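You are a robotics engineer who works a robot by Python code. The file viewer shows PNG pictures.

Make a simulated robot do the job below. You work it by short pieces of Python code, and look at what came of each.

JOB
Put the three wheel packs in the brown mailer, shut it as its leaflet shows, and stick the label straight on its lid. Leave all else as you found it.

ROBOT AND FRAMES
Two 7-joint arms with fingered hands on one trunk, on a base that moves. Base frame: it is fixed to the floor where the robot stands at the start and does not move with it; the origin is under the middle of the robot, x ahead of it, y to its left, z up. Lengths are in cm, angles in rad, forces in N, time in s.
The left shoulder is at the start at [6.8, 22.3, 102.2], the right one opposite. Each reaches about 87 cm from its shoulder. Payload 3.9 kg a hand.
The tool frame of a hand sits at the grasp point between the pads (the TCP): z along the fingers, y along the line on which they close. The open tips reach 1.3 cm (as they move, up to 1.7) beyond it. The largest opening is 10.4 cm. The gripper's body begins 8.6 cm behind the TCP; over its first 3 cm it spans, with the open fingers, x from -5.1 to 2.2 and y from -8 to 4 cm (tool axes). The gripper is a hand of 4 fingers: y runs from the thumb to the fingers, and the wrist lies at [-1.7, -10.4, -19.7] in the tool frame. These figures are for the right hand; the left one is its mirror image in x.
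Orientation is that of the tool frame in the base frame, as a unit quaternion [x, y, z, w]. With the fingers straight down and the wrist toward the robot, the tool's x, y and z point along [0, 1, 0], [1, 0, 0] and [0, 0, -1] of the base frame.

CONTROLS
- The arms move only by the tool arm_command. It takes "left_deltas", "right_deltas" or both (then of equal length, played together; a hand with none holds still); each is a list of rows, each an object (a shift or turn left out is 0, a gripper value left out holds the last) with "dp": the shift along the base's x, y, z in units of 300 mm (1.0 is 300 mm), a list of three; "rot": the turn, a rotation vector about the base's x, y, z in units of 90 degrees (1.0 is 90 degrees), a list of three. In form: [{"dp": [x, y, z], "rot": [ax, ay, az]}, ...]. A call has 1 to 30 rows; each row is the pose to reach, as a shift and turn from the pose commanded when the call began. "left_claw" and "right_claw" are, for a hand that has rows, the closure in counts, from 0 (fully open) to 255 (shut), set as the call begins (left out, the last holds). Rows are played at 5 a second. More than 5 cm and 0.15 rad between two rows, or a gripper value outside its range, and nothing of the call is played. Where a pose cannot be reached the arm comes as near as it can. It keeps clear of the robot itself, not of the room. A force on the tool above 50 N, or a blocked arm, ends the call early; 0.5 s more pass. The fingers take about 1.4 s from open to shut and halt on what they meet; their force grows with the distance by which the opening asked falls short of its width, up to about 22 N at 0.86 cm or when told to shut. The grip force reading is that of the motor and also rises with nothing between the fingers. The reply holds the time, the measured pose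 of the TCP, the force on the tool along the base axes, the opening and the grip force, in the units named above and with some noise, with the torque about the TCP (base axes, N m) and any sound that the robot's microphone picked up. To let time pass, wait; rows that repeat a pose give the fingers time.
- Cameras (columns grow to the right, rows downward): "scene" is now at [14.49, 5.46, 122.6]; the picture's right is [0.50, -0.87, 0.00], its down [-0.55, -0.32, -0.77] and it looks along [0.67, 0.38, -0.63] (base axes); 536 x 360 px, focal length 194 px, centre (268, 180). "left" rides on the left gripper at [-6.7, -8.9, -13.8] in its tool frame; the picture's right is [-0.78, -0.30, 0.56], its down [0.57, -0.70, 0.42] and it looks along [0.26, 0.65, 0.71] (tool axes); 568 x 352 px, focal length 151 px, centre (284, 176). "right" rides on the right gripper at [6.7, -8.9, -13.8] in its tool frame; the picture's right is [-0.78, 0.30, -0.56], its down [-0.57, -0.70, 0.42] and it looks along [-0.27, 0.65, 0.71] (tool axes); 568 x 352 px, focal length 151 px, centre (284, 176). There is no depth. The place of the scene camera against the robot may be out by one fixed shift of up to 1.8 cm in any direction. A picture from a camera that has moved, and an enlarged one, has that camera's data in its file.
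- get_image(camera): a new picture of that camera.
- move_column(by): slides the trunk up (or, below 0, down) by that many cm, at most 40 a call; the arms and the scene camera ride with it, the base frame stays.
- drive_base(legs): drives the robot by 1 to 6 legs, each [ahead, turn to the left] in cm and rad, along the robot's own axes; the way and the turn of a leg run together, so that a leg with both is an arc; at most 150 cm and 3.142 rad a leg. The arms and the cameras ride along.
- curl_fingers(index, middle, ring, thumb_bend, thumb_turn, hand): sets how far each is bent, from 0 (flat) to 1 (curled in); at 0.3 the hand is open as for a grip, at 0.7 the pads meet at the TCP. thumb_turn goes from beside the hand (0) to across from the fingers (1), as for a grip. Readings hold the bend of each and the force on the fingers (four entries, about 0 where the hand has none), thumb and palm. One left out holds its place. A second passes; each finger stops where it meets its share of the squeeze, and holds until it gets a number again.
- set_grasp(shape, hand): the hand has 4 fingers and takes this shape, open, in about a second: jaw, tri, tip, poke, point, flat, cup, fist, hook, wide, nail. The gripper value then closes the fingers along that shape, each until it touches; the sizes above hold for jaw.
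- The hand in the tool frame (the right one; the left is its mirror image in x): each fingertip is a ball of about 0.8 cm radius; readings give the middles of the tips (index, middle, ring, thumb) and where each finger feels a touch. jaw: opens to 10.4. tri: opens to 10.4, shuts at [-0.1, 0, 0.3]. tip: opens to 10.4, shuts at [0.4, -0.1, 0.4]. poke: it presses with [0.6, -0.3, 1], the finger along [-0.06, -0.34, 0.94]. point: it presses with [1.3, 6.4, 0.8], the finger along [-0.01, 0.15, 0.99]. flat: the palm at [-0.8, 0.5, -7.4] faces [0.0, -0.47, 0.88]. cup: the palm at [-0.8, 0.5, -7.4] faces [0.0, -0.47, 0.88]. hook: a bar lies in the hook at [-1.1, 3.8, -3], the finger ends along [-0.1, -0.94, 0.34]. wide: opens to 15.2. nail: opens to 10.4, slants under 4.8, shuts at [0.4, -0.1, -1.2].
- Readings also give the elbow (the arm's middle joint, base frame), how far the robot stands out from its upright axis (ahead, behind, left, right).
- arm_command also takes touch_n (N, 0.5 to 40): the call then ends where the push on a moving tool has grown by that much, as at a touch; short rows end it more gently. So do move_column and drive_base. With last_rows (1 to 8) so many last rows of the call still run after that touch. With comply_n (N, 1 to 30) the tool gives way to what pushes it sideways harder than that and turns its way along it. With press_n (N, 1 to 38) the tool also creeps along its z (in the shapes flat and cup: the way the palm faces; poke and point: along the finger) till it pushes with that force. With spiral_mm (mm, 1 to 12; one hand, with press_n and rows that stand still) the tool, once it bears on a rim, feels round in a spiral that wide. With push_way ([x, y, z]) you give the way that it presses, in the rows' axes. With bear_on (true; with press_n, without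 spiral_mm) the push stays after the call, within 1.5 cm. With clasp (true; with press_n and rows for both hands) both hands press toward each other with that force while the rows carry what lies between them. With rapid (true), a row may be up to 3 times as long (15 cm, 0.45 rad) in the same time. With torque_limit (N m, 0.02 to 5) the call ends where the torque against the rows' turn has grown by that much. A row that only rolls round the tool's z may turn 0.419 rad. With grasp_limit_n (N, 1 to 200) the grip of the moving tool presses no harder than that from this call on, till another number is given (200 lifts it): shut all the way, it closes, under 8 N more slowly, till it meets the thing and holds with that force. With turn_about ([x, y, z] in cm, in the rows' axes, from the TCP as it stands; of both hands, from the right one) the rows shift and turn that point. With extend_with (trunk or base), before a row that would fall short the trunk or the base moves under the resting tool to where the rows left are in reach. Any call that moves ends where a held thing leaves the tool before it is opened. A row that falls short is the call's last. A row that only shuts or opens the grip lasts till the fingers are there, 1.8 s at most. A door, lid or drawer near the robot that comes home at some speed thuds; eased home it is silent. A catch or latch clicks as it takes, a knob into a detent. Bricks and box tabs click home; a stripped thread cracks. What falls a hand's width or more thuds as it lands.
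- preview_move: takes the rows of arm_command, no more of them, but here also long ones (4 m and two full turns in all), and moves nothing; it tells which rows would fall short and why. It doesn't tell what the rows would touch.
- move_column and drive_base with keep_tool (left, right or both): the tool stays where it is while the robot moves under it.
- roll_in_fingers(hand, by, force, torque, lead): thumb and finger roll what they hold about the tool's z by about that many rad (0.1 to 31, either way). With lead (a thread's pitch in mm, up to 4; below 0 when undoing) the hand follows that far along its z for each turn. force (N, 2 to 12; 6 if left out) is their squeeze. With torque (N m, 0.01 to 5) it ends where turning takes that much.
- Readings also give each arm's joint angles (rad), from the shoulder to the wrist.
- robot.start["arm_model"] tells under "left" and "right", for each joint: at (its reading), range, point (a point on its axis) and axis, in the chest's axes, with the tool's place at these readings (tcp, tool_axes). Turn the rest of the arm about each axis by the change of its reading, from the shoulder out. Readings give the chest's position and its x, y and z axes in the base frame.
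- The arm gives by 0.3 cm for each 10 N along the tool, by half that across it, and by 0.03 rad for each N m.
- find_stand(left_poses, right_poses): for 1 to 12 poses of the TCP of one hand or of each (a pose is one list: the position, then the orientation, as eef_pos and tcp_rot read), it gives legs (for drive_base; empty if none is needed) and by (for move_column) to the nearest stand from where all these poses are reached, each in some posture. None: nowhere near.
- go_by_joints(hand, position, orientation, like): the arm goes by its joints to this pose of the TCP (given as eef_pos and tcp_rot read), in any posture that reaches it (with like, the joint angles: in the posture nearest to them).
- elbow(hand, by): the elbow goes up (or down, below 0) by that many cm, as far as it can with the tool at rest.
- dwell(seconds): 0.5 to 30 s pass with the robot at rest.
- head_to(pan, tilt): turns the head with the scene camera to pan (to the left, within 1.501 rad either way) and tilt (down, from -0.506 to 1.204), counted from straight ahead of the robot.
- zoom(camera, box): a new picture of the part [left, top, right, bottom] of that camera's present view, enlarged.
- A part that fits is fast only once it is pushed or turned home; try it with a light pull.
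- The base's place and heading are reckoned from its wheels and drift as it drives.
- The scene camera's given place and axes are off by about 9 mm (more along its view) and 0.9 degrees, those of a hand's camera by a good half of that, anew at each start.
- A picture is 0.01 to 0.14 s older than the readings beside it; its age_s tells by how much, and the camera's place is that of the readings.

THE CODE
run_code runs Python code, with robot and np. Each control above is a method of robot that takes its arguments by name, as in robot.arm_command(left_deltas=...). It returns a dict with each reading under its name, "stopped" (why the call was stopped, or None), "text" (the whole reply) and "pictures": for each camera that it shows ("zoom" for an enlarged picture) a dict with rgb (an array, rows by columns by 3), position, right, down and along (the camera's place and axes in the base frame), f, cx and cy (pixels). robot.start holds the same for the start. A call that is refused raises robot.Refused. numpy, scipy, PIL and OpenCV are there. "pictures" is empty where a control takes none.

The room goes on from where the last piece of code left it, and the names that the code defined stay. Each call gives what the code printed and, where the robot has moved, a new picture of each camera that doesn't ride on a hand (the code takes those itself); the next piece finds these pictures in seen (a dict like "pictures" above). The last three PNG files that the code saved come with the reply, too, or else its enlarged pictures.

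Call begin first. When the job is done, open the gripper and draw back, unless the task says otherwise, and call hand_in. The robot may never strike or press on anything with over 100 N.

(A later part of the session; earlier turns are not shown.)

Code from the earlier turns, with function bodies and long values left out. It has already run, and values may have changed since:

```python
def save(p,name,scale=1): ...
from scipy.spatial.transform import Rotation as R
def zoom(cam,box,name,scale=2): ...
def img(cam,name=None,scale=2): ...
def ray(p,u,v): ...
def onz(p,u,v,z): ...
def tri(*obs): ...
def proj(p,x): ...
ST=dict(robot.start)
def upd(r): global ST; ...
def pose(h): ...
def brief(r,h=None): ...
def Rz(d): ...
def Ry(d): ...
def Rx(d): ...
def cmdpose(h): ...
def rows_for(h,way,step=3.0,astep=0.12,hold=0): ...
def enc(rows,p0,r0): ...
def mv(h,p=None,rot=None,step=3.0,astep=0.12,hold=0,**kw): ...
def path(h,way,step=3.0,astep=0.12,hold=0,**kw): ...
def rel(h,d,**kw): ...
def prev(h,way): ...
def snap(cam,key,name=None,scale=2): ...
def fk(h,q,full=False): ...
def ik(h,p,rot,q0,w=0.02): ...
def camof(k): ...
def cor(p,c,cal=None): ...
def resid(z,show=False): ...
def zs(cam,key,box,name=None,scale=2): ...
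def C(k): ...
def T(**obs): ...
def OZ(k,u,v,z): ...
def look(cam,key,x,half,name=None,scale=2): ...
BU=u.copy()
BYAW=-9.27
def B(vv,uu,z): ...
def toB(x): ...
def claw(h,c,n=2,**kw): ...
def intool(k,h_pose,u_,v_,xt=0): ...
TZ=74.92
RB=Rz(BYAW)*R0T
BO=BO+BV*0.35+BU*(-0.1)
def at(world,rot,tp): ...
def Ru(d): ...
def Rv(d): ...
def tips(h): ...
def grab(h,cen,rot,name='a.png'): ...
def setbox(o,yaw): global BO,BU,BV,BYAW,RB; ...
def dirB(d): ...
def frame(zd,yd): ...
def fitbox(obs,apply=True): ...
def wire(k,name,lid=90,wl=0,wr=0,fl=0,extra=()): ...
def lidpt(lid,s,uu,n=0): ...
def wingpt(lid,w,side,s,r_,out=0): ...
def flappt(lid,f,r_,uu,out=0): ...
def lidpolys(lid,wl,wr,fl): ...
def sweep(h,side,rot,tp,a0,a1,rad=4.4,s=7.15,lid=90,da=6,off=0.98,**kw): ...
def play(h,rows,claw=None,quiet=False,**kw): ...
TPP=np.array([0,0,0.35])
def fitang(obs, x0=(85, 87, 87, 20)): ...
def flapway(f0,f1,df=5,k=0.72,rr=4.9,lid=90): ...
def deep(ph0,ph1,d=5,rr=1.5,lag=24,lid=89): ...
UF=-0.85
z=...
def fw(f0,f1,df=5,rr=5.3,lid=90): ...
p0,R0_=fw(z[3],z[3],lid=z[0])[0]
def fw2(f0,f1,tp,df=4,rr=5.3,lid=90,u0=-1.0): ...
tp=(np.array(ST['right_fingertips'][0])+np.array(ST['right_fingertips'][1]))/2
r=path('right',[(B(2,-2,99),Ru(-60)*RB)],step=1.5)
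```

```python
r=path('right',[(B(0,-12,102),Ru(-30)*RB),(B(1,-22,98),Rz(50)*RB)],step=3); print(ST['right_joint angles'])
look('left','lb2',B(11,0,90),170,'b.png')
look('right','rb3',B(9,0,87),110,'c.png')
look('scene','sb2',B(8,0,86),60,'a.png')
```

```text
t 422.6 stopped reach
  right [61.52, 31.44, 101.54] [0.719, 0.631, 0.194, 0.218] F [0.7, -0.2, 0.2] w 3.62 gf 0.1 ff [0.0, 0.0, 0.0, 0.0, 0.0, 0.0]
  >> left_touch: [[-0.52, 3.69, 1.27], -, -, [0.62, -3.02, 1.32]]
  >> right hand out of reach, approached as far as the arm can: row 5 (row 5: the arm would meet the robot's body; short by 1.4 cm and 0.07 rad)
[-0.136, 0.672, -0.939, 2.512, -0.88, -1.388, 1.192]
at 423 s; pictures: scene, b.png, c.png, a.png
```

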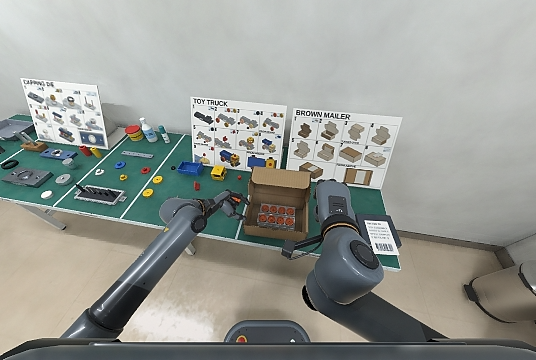

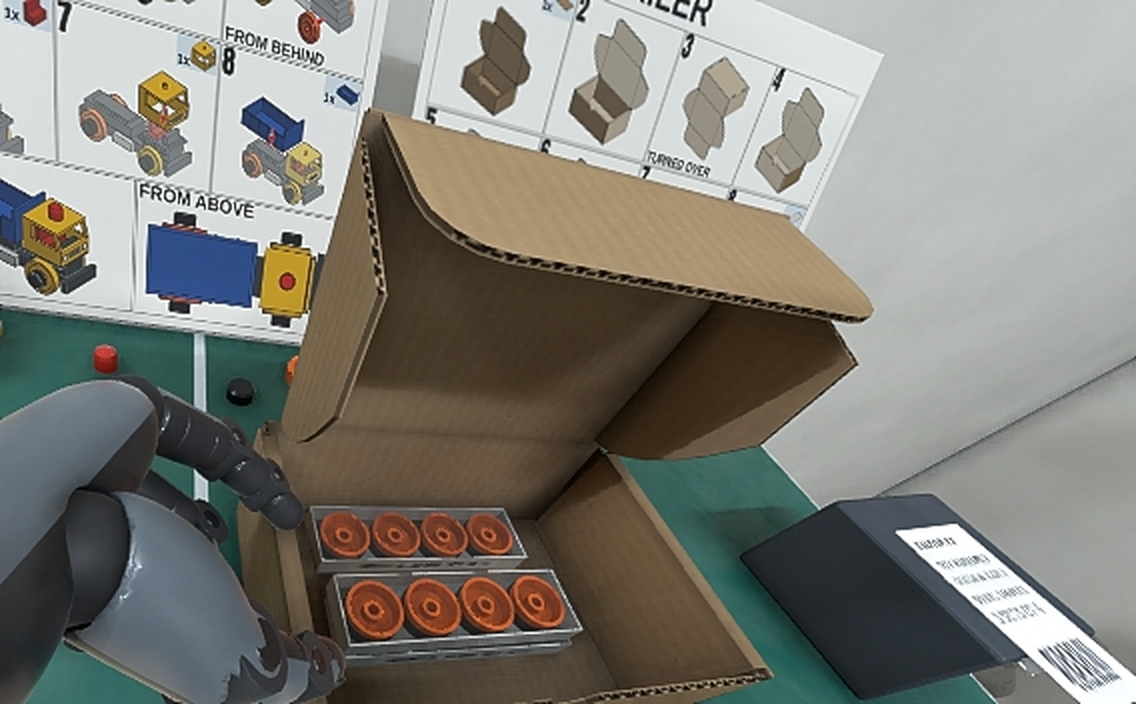

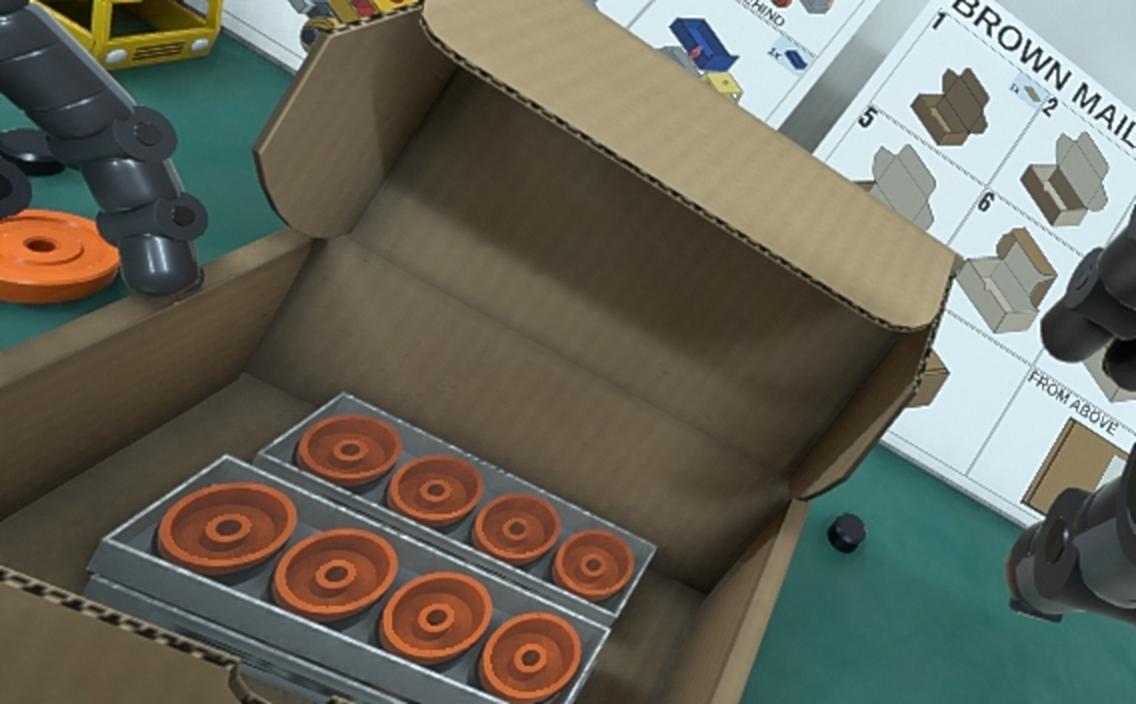

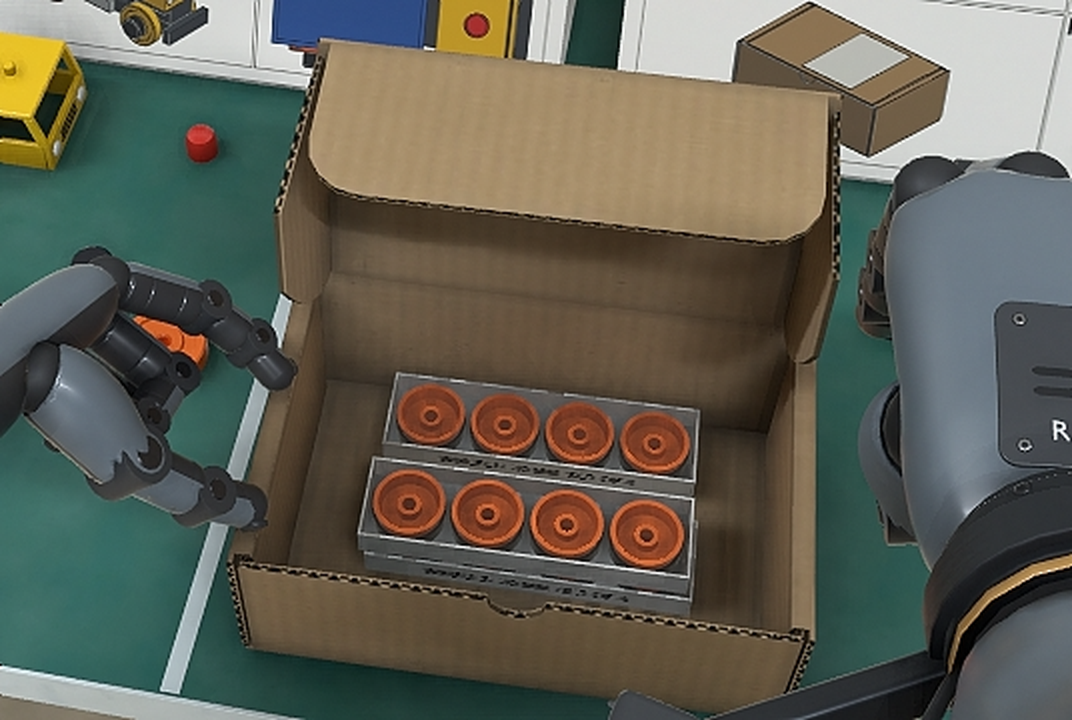

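```python
fitbox([('sb2','FLt',(228,556)),('sb2','FRt',(817,632)),('sb2','FLb',(247,648)),('sb2','BRt',(817,363)),('lb2','FRt',(774,677)),('rb3','BRt',(808,503))])
z=fitang([('lb2','cL',(374,112)),('lb2','wR',(857,363)),('lb2','wL',(384,293)),('lb2','fe',(650,282)),('rb3','fe',(680,192)),('sb2','fe',(560,218)),('sb2','cL',(323,42)),('sb2','cR',(838,98)),('sb2','wL',(279,210)),('sb2','wR',(837,276)),('rb3','cR',(960,256))],x0=(98,87,87,105))
wire('sb2','a.png',*z)
way=[(B(7,-20,102),Ru(-10)*Rz(20)*RB),(B(8,-24,97),Rz(55)*RB)]
prev('right',way)
r=path('right',way,step=3); print(ST['right_joint angles'])
look('right','rb3',B(9,0,87),110); wire('rb3','c.png',*z)
```

```text
box [62.46 41.91 -7.57] res [0.08 0.39 0.07 0.75 0.24 0.15]
lid,wl,wr,fl [ 98.9  84.1  89.2 106.3] maxres 0.41
right hand would fall short: row 1, 2 (row 1: the arm would meet the robot's body; short by 11.1 cm and 0.506 rad; another posture of the arm reaches the last pose; with extend_with the robot looks for a place from which the rows are in reach)
right fingertips at the last pose, as now bent (base frame): [[67.1, 17.9, 96.6], [68.6, 16.9, 96.8], [69.9, 15.4, 97.1], [64.7, 13.3, 96.8]]
t 423.4 stopped reach
  right [61.7, 30.95, 101.63] [0.717, 0.636, 0.188, 0.215] F [-0.3, 0.3, 0.1] w 3.62 gf 0.2 ff [0.0, 0.0, 0.1, 0.1, 0.0, 0.0]
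  >> left_touch: [[-0.64, 3.84, 1.3], -, -, [0.51, -2.91, 1.31]]
  >> right hand out of reach, approached as far as the arm can: row 1 (row 1: the arm would meet the robot's body; short by 2.0 cm and 0.087 rad)
[-0.243, 0.56, -0.864, 2.512, -0.892, -1.29, 1.065]
at 423 s; pictures: scene, a.png, c.png
```

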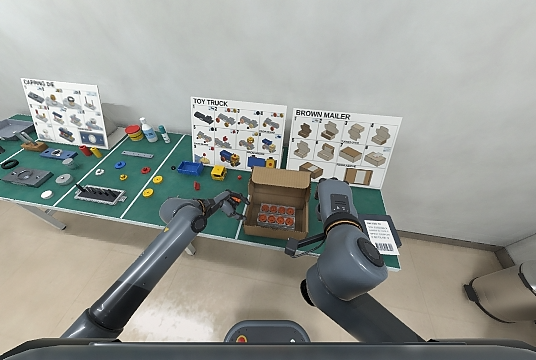

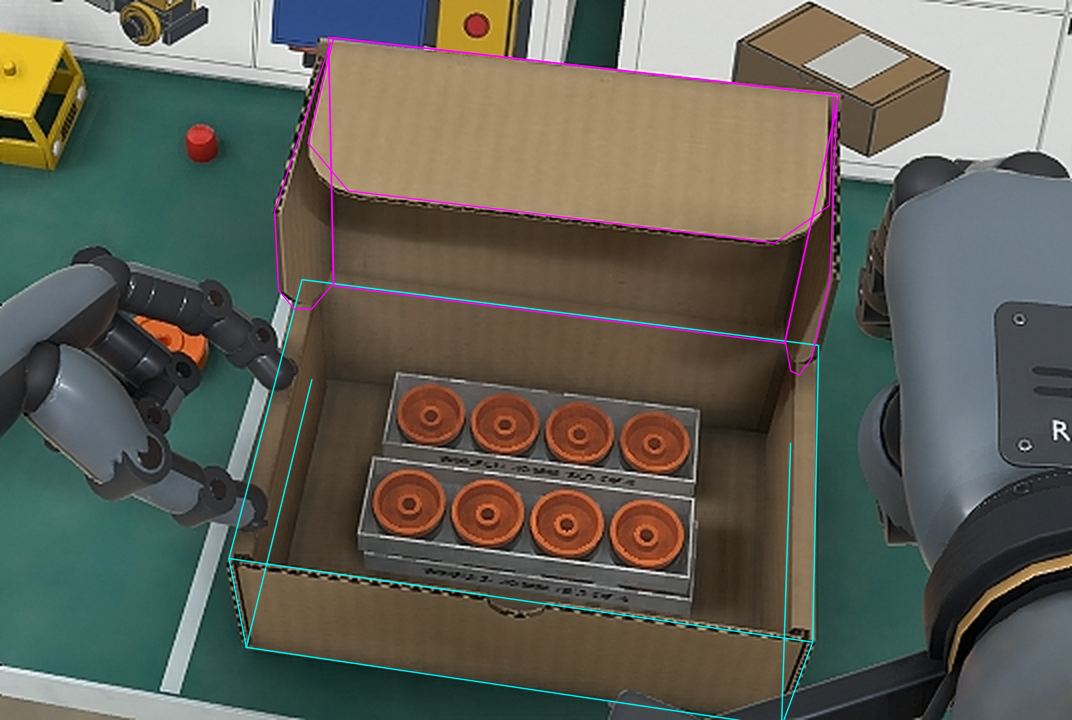

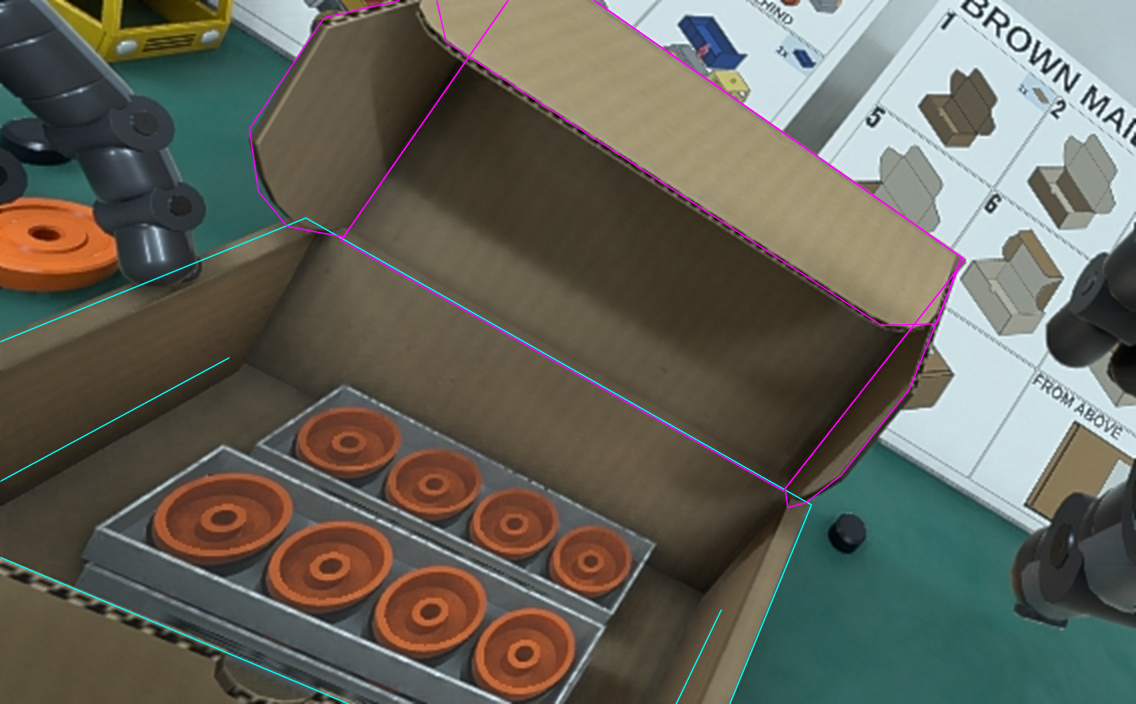

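```python
print(ST['right_elbow'])
r=upd(robot.elbow(hand='right',by=10)); brief(r,'right'); print(r['right_elbow'],r['right_joint angles'])
way=[(B(4,-12,103),Ru(-15)*RB),(B(12,-3,102),RB)]
prev('right',way)
```

```text
[22.22, 7.47, 98.56]
t 423.9 stopped None
  right [61.7, 30.98, 101.63] [0.717, 0.636, 0.188, 0.214] F [-0.7, 0.0, -0.5] w 3.62 gf 0.0 ff [0.0, 0.0, 0.2, 0.1, 0.1, 0.0]
  >> left_touch: [[-0.58, 3.73, 1.35], -, -, [0.56, -2.87, 1.34]]
[22.22, 7.47, 98.56] [-0.243, 0.559, -0.864, 2.512, -0.894, -1.29, 1.065]
right hand would fall short: row 1 (row 1: the arm would meet the robot's body; short by 3.7 cm and 0.314 rad; another posture of the arm reaches the last pose; with extend_with the robot looks for a place from which the rows are in reach)
right fingertips at the last pose, as now bent (base frame): [[74.5, 38.1, 101.4], [74.6, 36.3, 101.6], [74.1, 34.4, 101.9], [69.4, 37.5, 101.6]]
at 424 s; pictures: scene
```

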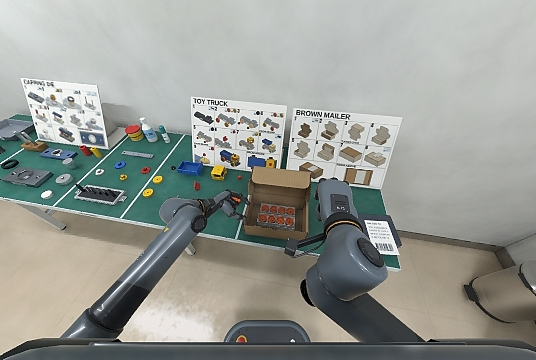

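```python
p,r_=pose('right')
for d in([8,0,2],[8,4,2],[0,8,0],[10,-4,0],[4,8,3]):
    print(d,end=' '); prev('right',[(p+np.array(d)*k/3,r_) for k in(1,2,3)])
```

```text
[8, 0, 2] every row is in reach
right fingertips at the last pose, as now bent (base frame): [[70.4, 31.7, 103.4], [70.4, 29.9, 103.7], [69.8, 28.1, 103.8], [66.0, 31.0, 100.8]]
[8, 4, 2] every row is in reach
right fingertips at the last pose, as now bent (base frame): [[70.4, 35.7, 103.4], [70.4, 33.9, 103.7], [69.8, 32.1, 103.8], [66.0, 35.0, 100.8]]
[0, 8, 0] every row is in reach
right fingertips at the last pose, as now bent (base frame): [[62.4, 39.7, 101.4], [62.4, 37.9, 101.7], [61.8, 36.1, 101.8], [58.0, 39.0, 98.8]]
[10, -4, 0] every row is in reach
right fingertips at the last pose, as now bent (base frame): [[72.4, 27.7, 101.4], [72.4, 25.9, 101.7], [71.8, 24.1, 101.8], [68.0, 27.0, 98.8]]
[4, 8, 3] every row is in reach
right fingertips at the last pose, as now bent (base frame): [[66.4, 39.7, 104.4], [66.4, 37.9, 104.7], [65.8, 36.1, 104.8], [62.0, 39.0, 101.8]]
at 424 s; pictures: scene
```

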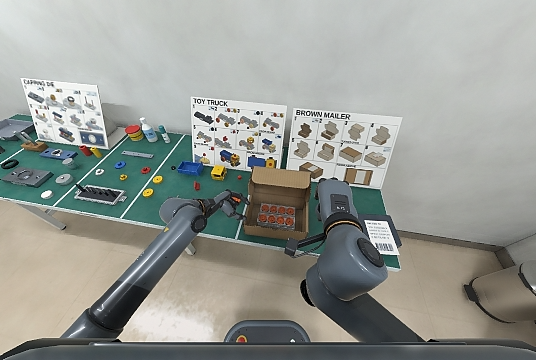

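```python
r=rel('right',[11,5,2],step=2.5)
r=upd(robot.elbow(hand='right',by=6)); print(r['right_elbow'],r['right_joint angles'])
r=upd(robot.curl_fingers(hand='right',index=0.5,middle=0.5,ring=0.5,thumb_bend=0.3)); print(r['right_fingertips'])
r=mv('right',B(13.2,-0.5,101),RB,step=2.5); print(r['right_elbow'],r['right_joint angles'],r['right_fingertips'])
prev('right',[(B(13,-0.5,94),RB),(B(5,-0.5,92),RB),(B(-1,-0.5,84),RB)])
```

```text
t 425.4 stopped None
  right [72.85, 36.34, 103.46] [0.718, 0.635, 0.187, 0.215] F [-0.7, -0.1, 0.2] w 3.62 gf 0.0 ff [0.0, 0.0, 0.0, 0.0, 0.1, 0.0]
  >> left_touch: [[-0.6, 3.81, 1.34], -, -, [0.62, -2.9, 1.29]]
[41.13, 6.95, 101.96] [0.407, 0.628, -0.963, 2.234, -0.489, -1.536, 1.274]
[[0.79, 1.22, 0.55], [-1.1, 2.17, 0.29], [-3.09, 1.79, -0.03], [-0.84, -5.94, 0.01]]
t 429.4 stopped None
  right [75.41, 39.64, 100.87] [0.751, 0.661, -0.002, -0.002] F [-0.1, 0.0, 0.1] w 7.0 gf 0.0 ff [0.0, 0.1, 0.0, 0.1, 0.1, 0.1]
  >> left_touch: [[-0.63, 3.88, 1.24], -, -, [0.65, -2.94, 1.3]]
[47.52, 15.04, 102.46] [0.616, 0.353, -0.71, 1.979, 0.145, -1.822, 1.052] [[0.98, 2.4, 0.68], [-1.14, 3.43, 0.41], [-3.18, 3.37, 0.0], [-0.84, -5.94, 0.01]]
every row is in reach
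right fingertips at the last pose, as now bent (base frame): [[63.8, 41.9, 83.5], [64.6, 39.8, 83.8], [64.3, 37.7, 84.1], [55.4, 41.3, 84.2]]
at 429 s; pictures: scene
```

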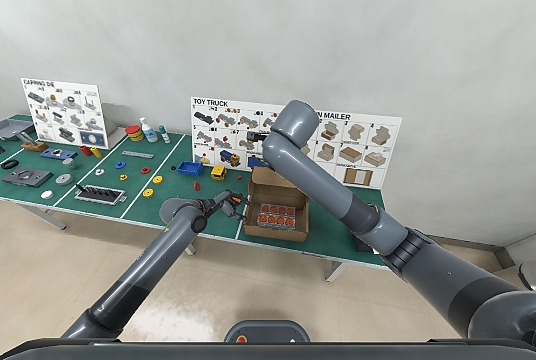

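```python
r=claw('right',112,n=5)
r=upd(robot.curl_fingers(hand='right',thumb_bend=0.3)); print(r['right_fingertips'])
tp=(np.array(ST['right_fingertips'][0])+np.array(ST['right_fingertips'][1]))/2
def lw(l0,l1,dl=4,u0=0.3,off=0.98):
    return [(at(B(*lidpt(l,11.5-(99-l)*0.03,u0,-off)),RB,tp),RB) for l in np.linspace(l0,l1,int(abs(l0-l1)/dl)+1)]
p0=lw(103,103)[0][0]
r=mv('right',p0+[0,0,5],RB,step=1.5)
r=mv('right',p0,RB,step=1,touch_n=3)
if not r['stopped']: r=path('right',lw(100,76),step=1,touch_n=10,hold=2); print(tips('right')); brief(r,'left')
look('left','lb2',B(9,0,88),170); wire('lb2','b.png',76,85,88,106)
look('scene','sb2',B(8,0,86),60); wire('sb2','a.png',76,85,88,106)
look('right','rb3',B(8,0,84),200,'c.png')
```

```text
t 430.5 stopped None
  right [75.41, 39.6, 100.89] [0.751, 0.66, 0.001, 0.0] F [0.7, 0.5, 0.5] w 5.85 gf 0.0 ff [0.0, 0.0, 0.0, 0.1, 0.0, 0.1]
  >> left_touch: [[-0.62, 3.87, 1.33], -, -, [0.66, -2.88, 1.3]]
[[0.94, 3.62, 0.4], [-1.12, 3.64, 0.41], [-3.28, 3.78, 0.06], [-0.35, -5.85, 0.1]]
t 432.6 stopped None
  right [75.39, 40.52, 99.05] [0.751, 0.66, 0.001, 0.0] F [-0.7, -0.1, -0.3] w 8.21 gf 0.2 ff [0.0, 0.0, 0.1, 0.0, 0.0, 0.0]
  >> left_touch: [[-0.66, 3.78, 1.33], -, -, [0.58, -2.95, 1.29]]
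t 435.0 stopped None
  right [75.47, 40.51, 94.23] [0.754, 0.657, -0.002, 0.003] F [-0.2, -0.5, 0.1] w 8.21 gf 0.0 ff [0.0, 0.0, 0.1, 0.0, 0.0, 0.1]
  >> left_touch: [[-0.56, 3.82, 1.34], -, -, [0.59, -2.87, 1.37]]
t 437.7 stopped None
  right [70.41, 41.04, 93.57] [0.751, 0.66, 0.0, -0.002] F [1.5, 0.7, 2.3] w 8.32 gf 1.0 ff [0.9, 1.0, 0.0, 0.0, 0.1, 0.0]
  >> left_touch: [[-0.64, 3.84, 1.3], -, -, [0.55, -2.89, 1.32]]
  >> right_touch: [[1.04, 3.05, 0.52], [-1.08, 3.12, 0.6], -, -]
[[11.65  1.16 93.14]
 [11.65 -0.84 93.11]
 [11.79 -3.08 93.49]
 [ 2.   -0.13 93.52]]
t 437.7 stopped None
  left [68.15, 52.41, 83.59] [0.624, 0.667, -0.326, 0.245] F [-0.4, -0.1, 9.3] w 4.65 gf 5.0 ff [6.5, 0.1, 0.0, 0.0, 3.2, 0.0]
  >> left_touch: [[-0.64, 3.84, 1.3], -, -, [0.55, -2.89, 1.32]]
  >> right_touch: [[1.04, 3.05, 0.52], [-1.08, 3.12, 0.6], -, -]
at 438 s; pictures: scene, b.png, a.png, c.png
```

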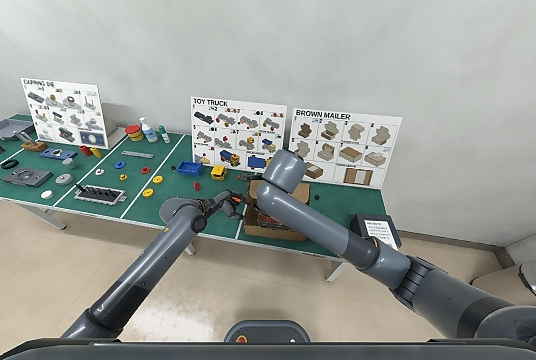

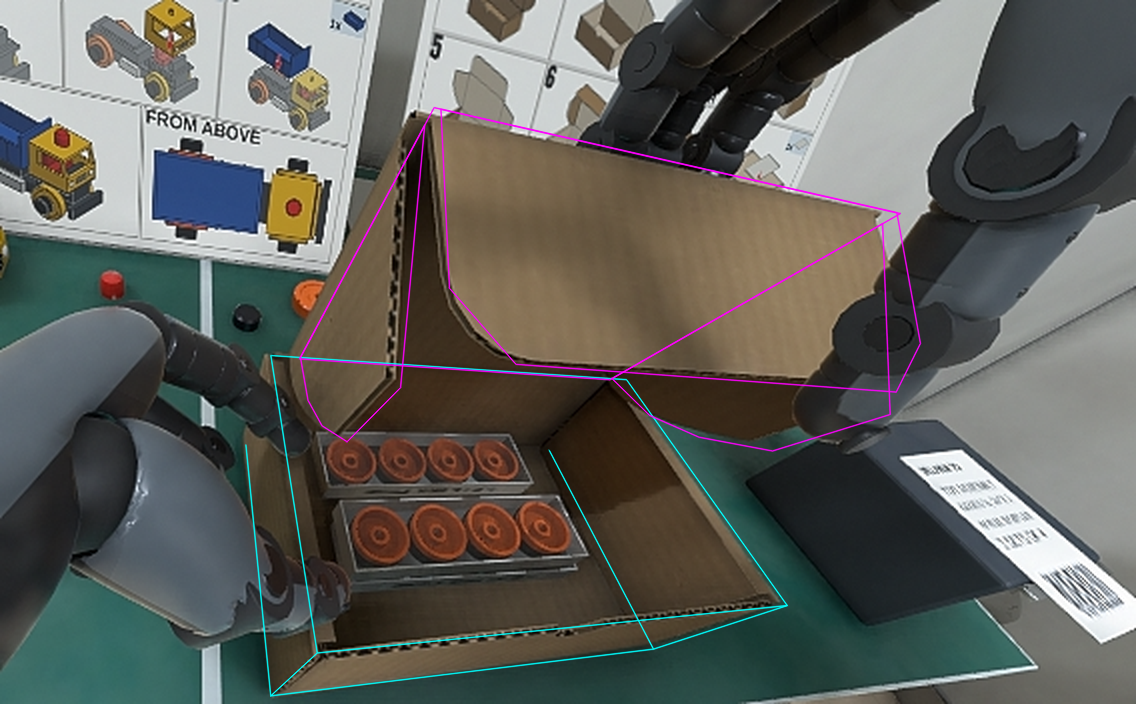

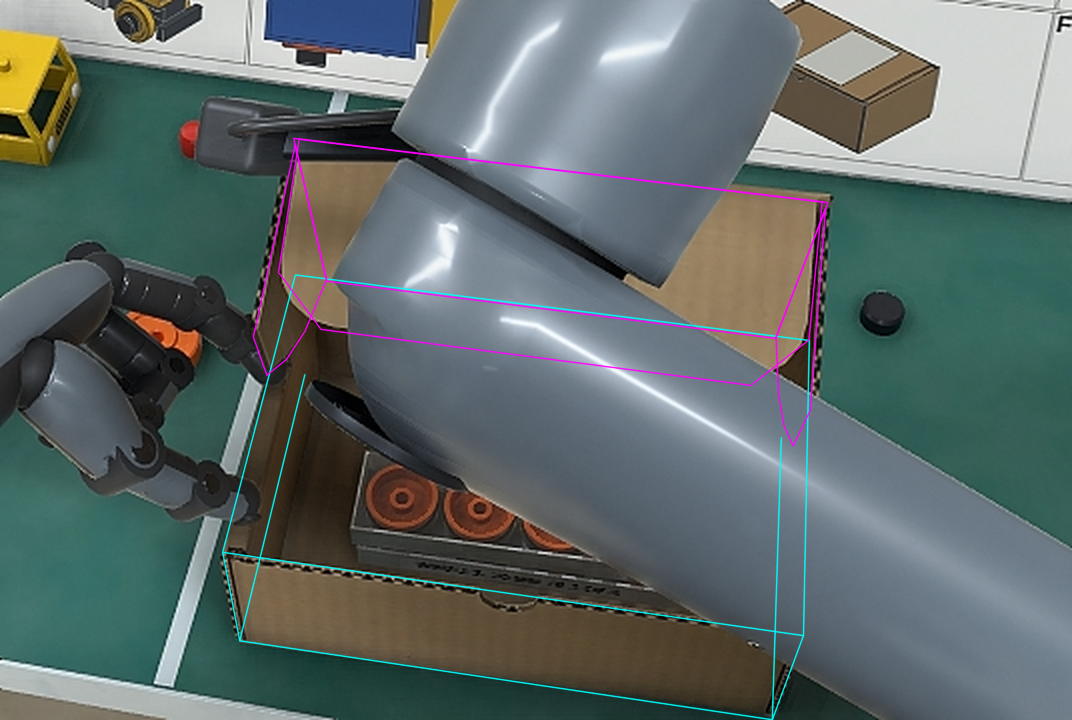

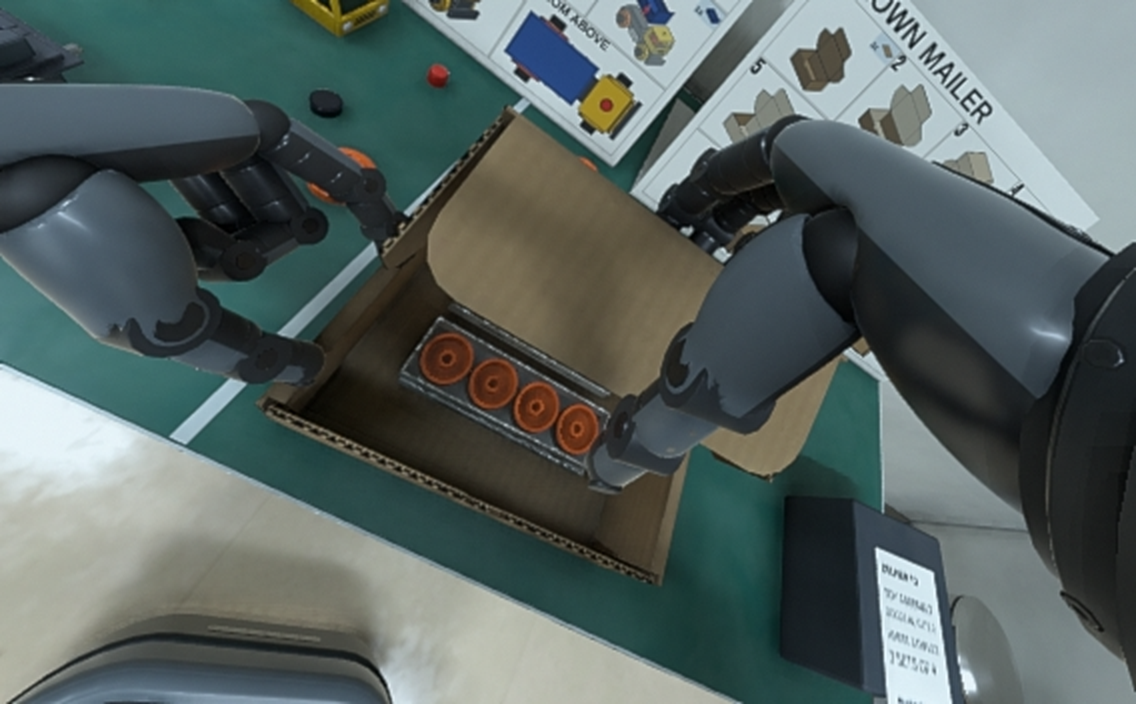

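```python
p,r_=pose('left'); tt=np.array(ST['left_fingertips'][3]); pt=p+r_.apply(tt); R2=Ru(-4)*r_; R3=Rz(20)*R2
rows=[(at(pt,R2,tt),R2)]*2+[(at(pt,Rz(a)*R2,tt),Rz(a)*R2) for a in(4,8,12,16,20,20,20)]
r=play('left',rows,press_n=7,bear_on=True,push_way=[0,0,-1]); print(tips('left'))
r=path('right',lw(73,54),step=1,touch_n=8,hold=2); print(tips('right')); brief(r,'left')
look('left','lb2',B(7,0,86),170); wire('lb2','b.png',54,87,88,106)
look('right','rb3',B(6,0,84),200,'c.png')
```

```text
t 438.8 stopped stopped in row 3 (left hand): the held thing left the tool; the commanded pose is now the measured one
  left [68.1, 52.41, 83.82] [0.632, 0.66, -0.311, 0.263] F [-0.6, -1.6, 5.0] w 4.61 gf 2.5 ff [0.1, 0.1, 0.0, 0.0, 5.4, 0.0]
  >> left_touch: [-, -, -, [0.74, -2.89, 1.27]]
  >> right_touch: [[1.04, 3.12, 0.58], -, -, -]
  >> stopped in row 3 (left hand): the held thing left the tool; the commanded pose is now the measured one
[[ 7.71 10.55 83.93]
 [ 3.11 15.94 86.8 ]
 [ 2.53 17.53 85.76]
 [ 1.64 10.54 83.67]]
t 442.1 stopped None
  right [66.68, 41.8, 91.82] [0.751, 0.66, 0.0, -0.002] F [0.2, 0.3, 0.4] w 8.35 gf 0.1 ff [0.5, 0.1, 0.0, 0.1, 0.1, 0.1]
  >> left_touch: [-, -, -, [0.68, -3.01, 1.11]]
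  >> right_touch: [[1.16, 3.02, 0.6], -, -, -]
[[ 7.85  1.42 91.39]
 [ 7.85 -0.58 91.36]
 [ 7.99 -2.82 91.74]
 [-1.8   0.13 91.77]]
t 442.1 stopped None
  left [68.06, 52.52, 83.63] [0.632, 0.661, -0.308, 0.262] F [0.2, -0.2, 0.5] w 4.59 gf 0.6 ff [0.0, 0.0, 0.0, 0.0, 1.0, 0.0]
  >> left_touch: [-, -, -, [0.68, -3.01, 1.11]]
  >> right_touch: [[1.16, 3.02, 0.6], -, -, -]
at 442 s; pictures: scene, b.png, c.png
```

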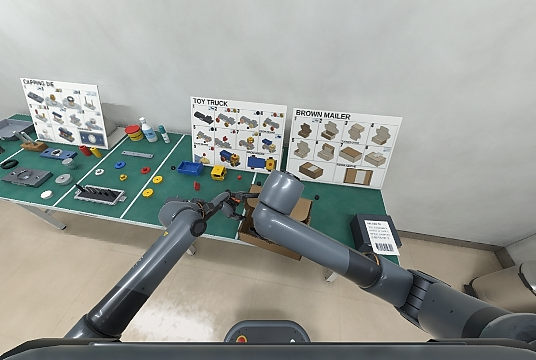

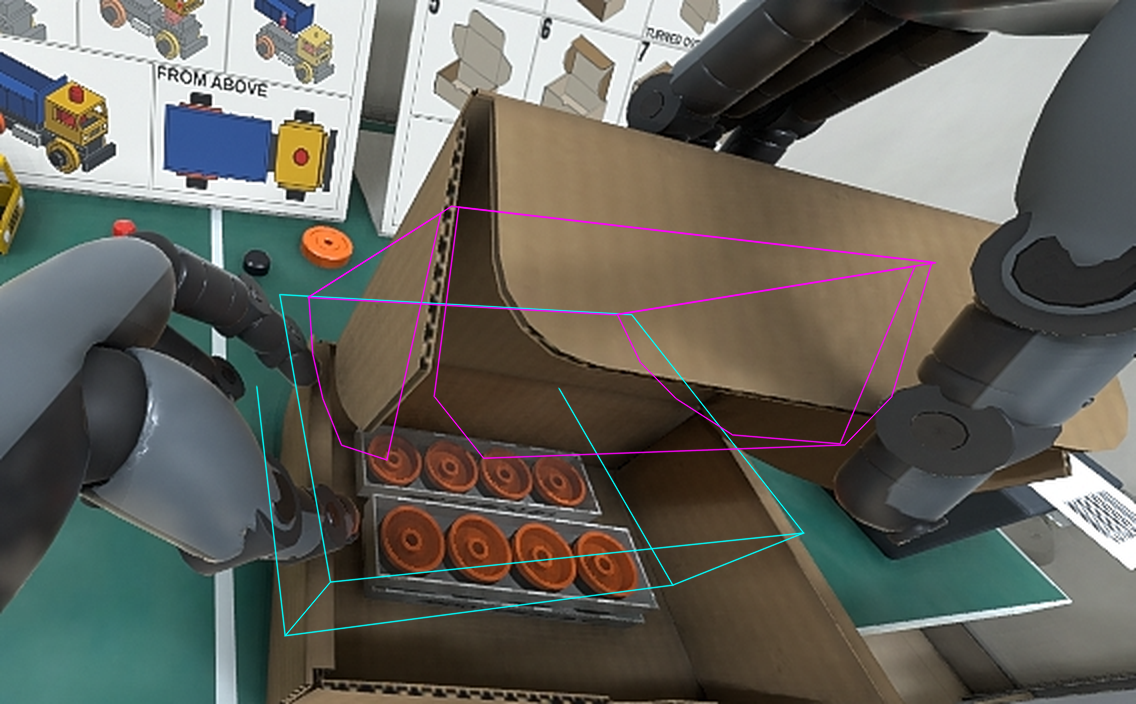

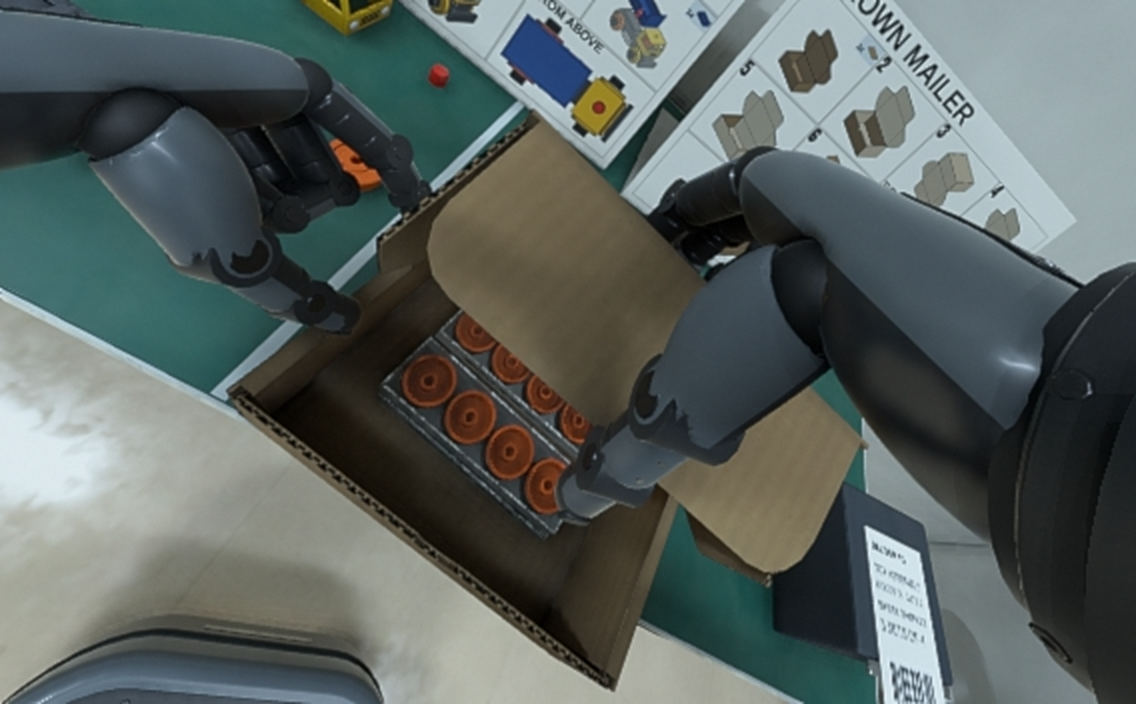

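```python
oldB=(BO.copy(),BYAW)
print('table edge (old box frame)',toB(OZ('rb3',0,288,TZ)),toB(OZ('rb3',212,393,TZ)),toB(OZ('rb3',645,622,TZ)))
look('scene','sb2',B(4,0,82),60,'a.png')
fitbox([('rb3','FLt',(229,391)),('rb3','FRt',(612,689)),('lb2','BLt',(314,339)),('lb2','BRt',(712,412))])
print('table edge',toB(OZ('rb3',212,393,TZ)),toB(OZ('rb3',645,622,TZ))); print(tips('left'),tips('right'))
```

```text
table edge (old box frame) [-2.05 23.59 74.92] [-2.15 13.86 74.92] [ -3.2  -16.26  74.92]
box [ 58.14  43.85 -18.01] res [0.11 0.14 0.09 0.33]
table edge [ 0.08 12.73 74.92] [  4.5  -17.09  74.92]
[[10.3  11.35 83.74]
 [ 4.79 15.79 86.64]
 [ 3.93 17.25 85.6 ]
 [ 4.36 10.17 83.48]] [[12.17  2.31 91.39]
 [12.53  0.34 91.36]
 [13.07 -1.84 91.74]
 [ 2.91 -0.71 91.77]]
at 442 s; pictures: a.png
```

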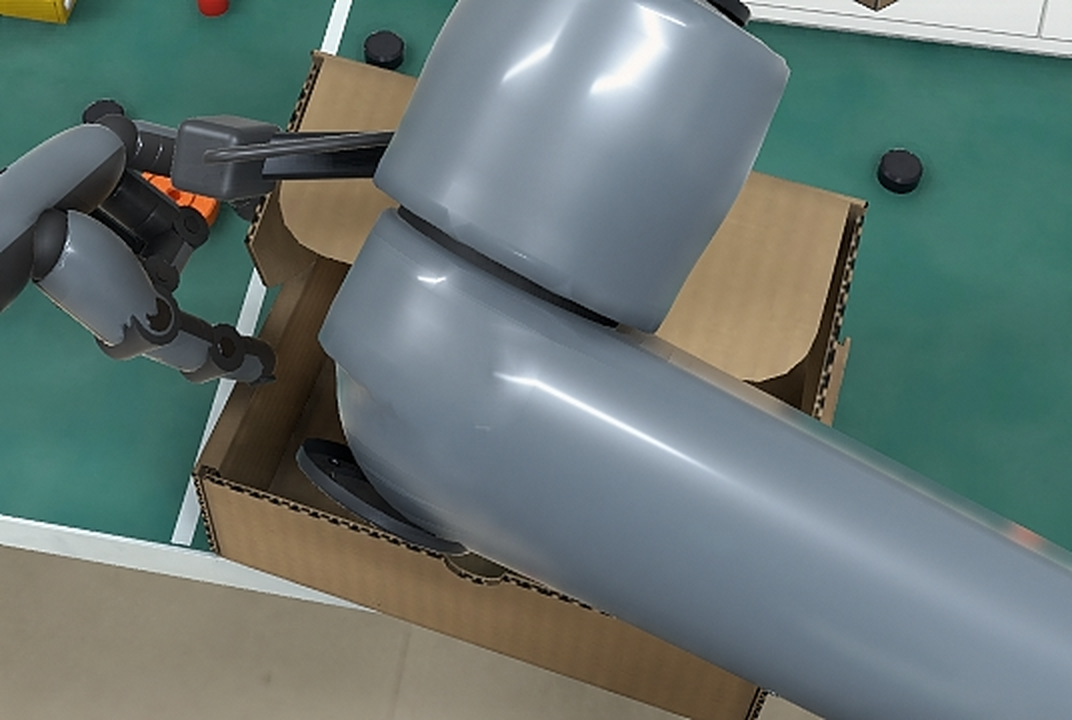

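```python
r=rel('left',dirB([0,1.0,2.0]),step=0.7)
r=rel('right',dirB([1.2,0,1.5]),step=0.7); r=rel('right',dirB([0,0,7]),step=1.5)
r=rel('left',dirB([0,8,5]),step=2)
r=upd(robot.curl_fingers(hand='right',index=0.3,middle=1,ring=1,thumb_bend=0.3)); r=upd(robot.dwell(seconds=1)); print(r['right_fingertips'])
ti,tt=np.array(r['right_fingertips'][0]),np.array(r['right_fingertips'][3])
def align(R0_,d_tool,d_world):
    d=R0_.apply(d_tool); d/=np.linalg.norm(d); ax=np.cross(d,d_world); return R.from_rotvec(ax/np.linalg.norm(ax)*np.arccos(d@d_world))*R0_
RPU=align(frame([0.6,0,-0.8],[0,1,0]),ti-tt,BU); TPU=(ti+tt)/2
way=[(B(2,-8,102),Rz(40)*RB),(at(B(-4,-1,92),RPU,TPU),RPU),(at(B(-2.5,-1,79),RPU,TPU),RPU)]
prev('right',way)
look('left','lb2',B(6,0,84),150); wire('lb2','b.png',80,87,88,106)
```

```text
t 443.4 stopped None
  left [68.64, 53.38, 85.59] [0.632, 0.661, -0.308, 0.263] F [0.5, -0.4, -0.3] w 4.51 gf 0.1 ff [0.1, 0.0, 0.0, 0.0, 0.1, 0.0]
  >> right_touch: [[1.09, 3.01, 0.51], -, -, -]
t 444.3 stopped None
  right [67.94, 41.48, 93.16] [0.751, 0.66, -0.001, -0.002] F [-0.4, 0.4, -0.4] w 8.26 gf 0.0 ff [0.0, 0.0, 0.0, 0.1, 0.0, 0.1]
t 445.7 stopped None
  right [67.86, 41.38, 100.21] [0.751, 0.66, -0.001, -0.002] F [-0.8, -0.5, -0.5] w 8.26 gf 0.1 ff [0.0, 0.0, 0.0, 0.0, 0.0, 0.1]
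t 447.0 stopped None
  left [71.1, 61.28, 90.5] [0.633, 0.66, -0.308, 0.263] F [-0.1, -0.4, 0.8] w 4.51 gf 0.0 ff [0.1, 0.1, 0.1, 0.1, 0.1, 0.0]
[[1.07, 4.77, 0.46], [-1.21, -0.39, -1.47], [-2.87, -0.52, -1.54], [-0.3, -6.0, 0.07]]
right hand would fall short: row 1, 2, 3 (row 1: the arm would meet the robot's body; short by 1.4 cm and 0.052 rad; another posture of the arm reaches the last pose; with extend_with the robot looks for a place from which the rows are in reach)
right fingertips at the last pose, as now bent (base frame): [[57.2, 48.9, 79.0], [55.6, 43.7, 81.4], [56.9, 43.0, 82.5], [53.8, 38.6, 79.0]]
at 449 s; pictures: scene, b.png
```

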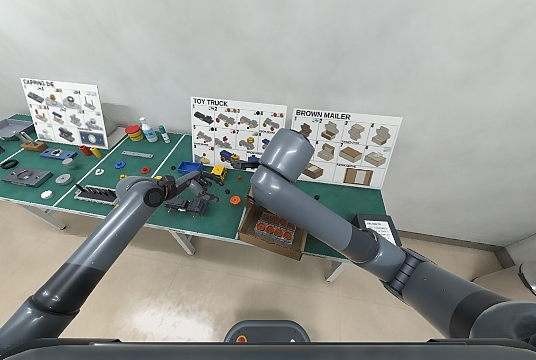

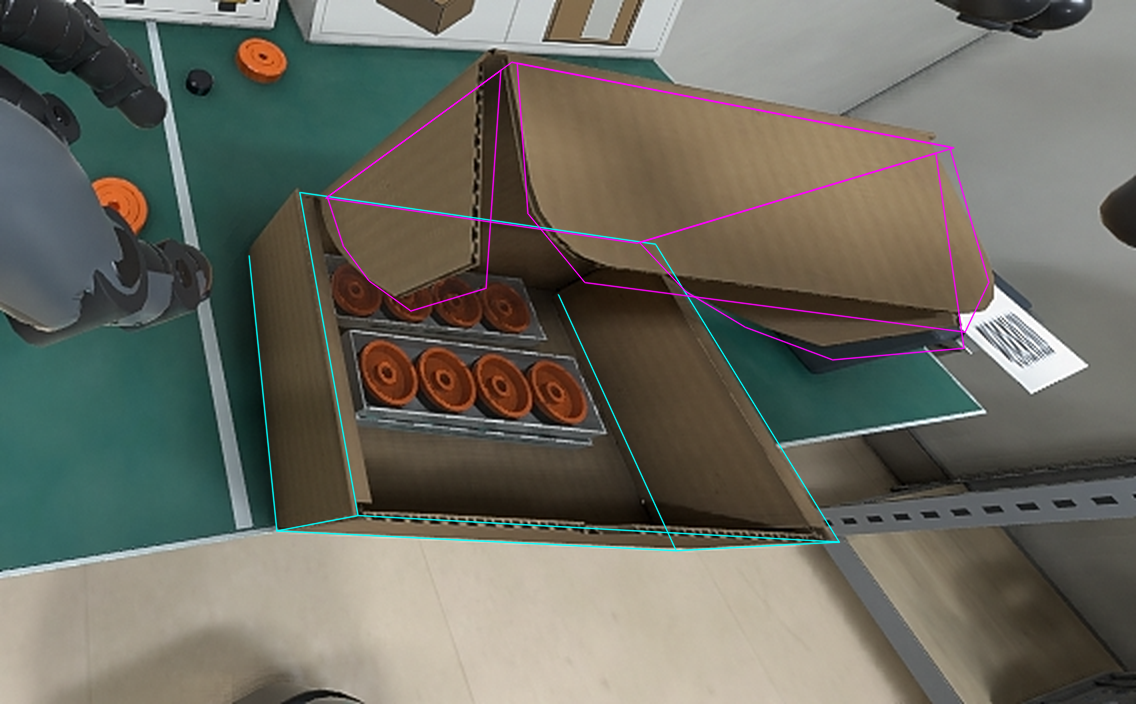

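```python
r=rel('right',[2,0,4],step=2)
r=upd(robot.drive_base(legs=[[-10,0]])); print(r['robot x, y, heading'],r['right_joint angles'],r['right_elbow'],r['right_fingertips'])
r=upd(robot.curl_fingers(hand='right',index=0.25)); print(r['right_fingertips'])
way=[(B(2,-8,102),Rz(40)*RB),(at(B(-4,-1,92),RPU,TPU),RPU),(at(B(-2.5,-1,79),RPU,TPU),RPU),(at(B(6,-1,79),RPU,TPU),RPU)]
prev('right',way)
```

```text
t 450.4 stopped None
  right [70.02, 41.4, 104.19] [0.752, 0.659, -0.001, -0.001] F [0.8, 0.2, -0.3] w 10.07 gf 0.1 ff [0.1, 0.1, 0.1, 0.1, 0.0, 0.0]
[9.97, 42.77, 0.016] [0.658, 0.358, -0.782, 2.15, 0.178, -2.005, 1.168] [38.35, 15.2, 103.56] [[1.18, 5.69, 0.26], [-1.12, -1.39, -4.79], [-2.92, -2.0, -4.82], [-0.3, -6.0, 0.07]]
[[1.27, 6.18, 0.11], [-1.16, -0.78, -5.52], [-2.91, -1.43, -5.59], [-0.3, -6.0, 0.07]]
every row is in reach
right fingertips at the last pose, as now bent (base frame): [[65.4, 47.6, 79.3], [61.2, 41.2, 84.5], [62.2, 39.9, 85.6], [61.9, 35.8, 79.0]]
at 453 s; pictures: scene
```

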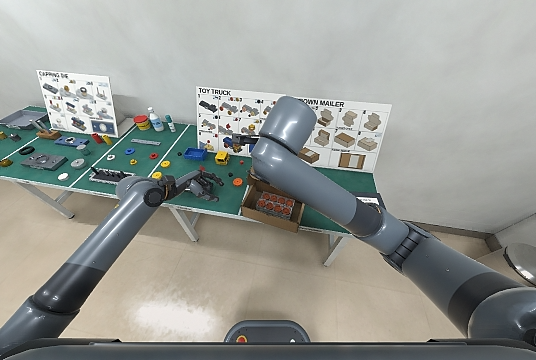

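```python
ti,tt=np.array(ST['right_fingertips'][0]),np.array(ST['right_fingertips'][3]); TPU=(ti+tt)/2
def rpu(): return align(frame([0.82,0,-0.57],[0,1,0]),ti-tt,BU)
RPU=rpu()
way=[(B(-2,-6,102),Rz(40)*RB),(at(B(-5,-1,92),RPU,TPU),RPU),(at(B(-3,-1,80),RPU,TPU),RPU)]
prev('right',way)
r=path('right',way,step=2.5); print(tips('right'))
look('scene','sb2',B(4,0,82),60); wire('sb2','a.png',81,87,88,106)
look('left','lb2',B(3,0,82),150,'b.png')
```

```text
every row is in reach
right fingertips at the last pose, as now bent (base frame): [[56.9, 49.6, 80.0], [51.1, 43.9, 84.4], [51.7, 42.7, 85.9], [53.1, 37.9, 80.0]]
t 458.1 stopped None
  right [55.12, 43.56, 80.39] [0.194, 0.865, -0.041, 0.461] F [0.4, 0.1, -1.0] w 10.87 gf 0.1 ff [0.0, 0.1, 0.0, 0.0, 0.0, 0.0]
[[-3.03  5.28 79.96]
 [-6.84 -2.08 84.48]
 [-6.15 -2.63 86.25]
 [-2.98 -7.2  79.95]]
at 458 s; pictures: scene, a.png, b.png
```

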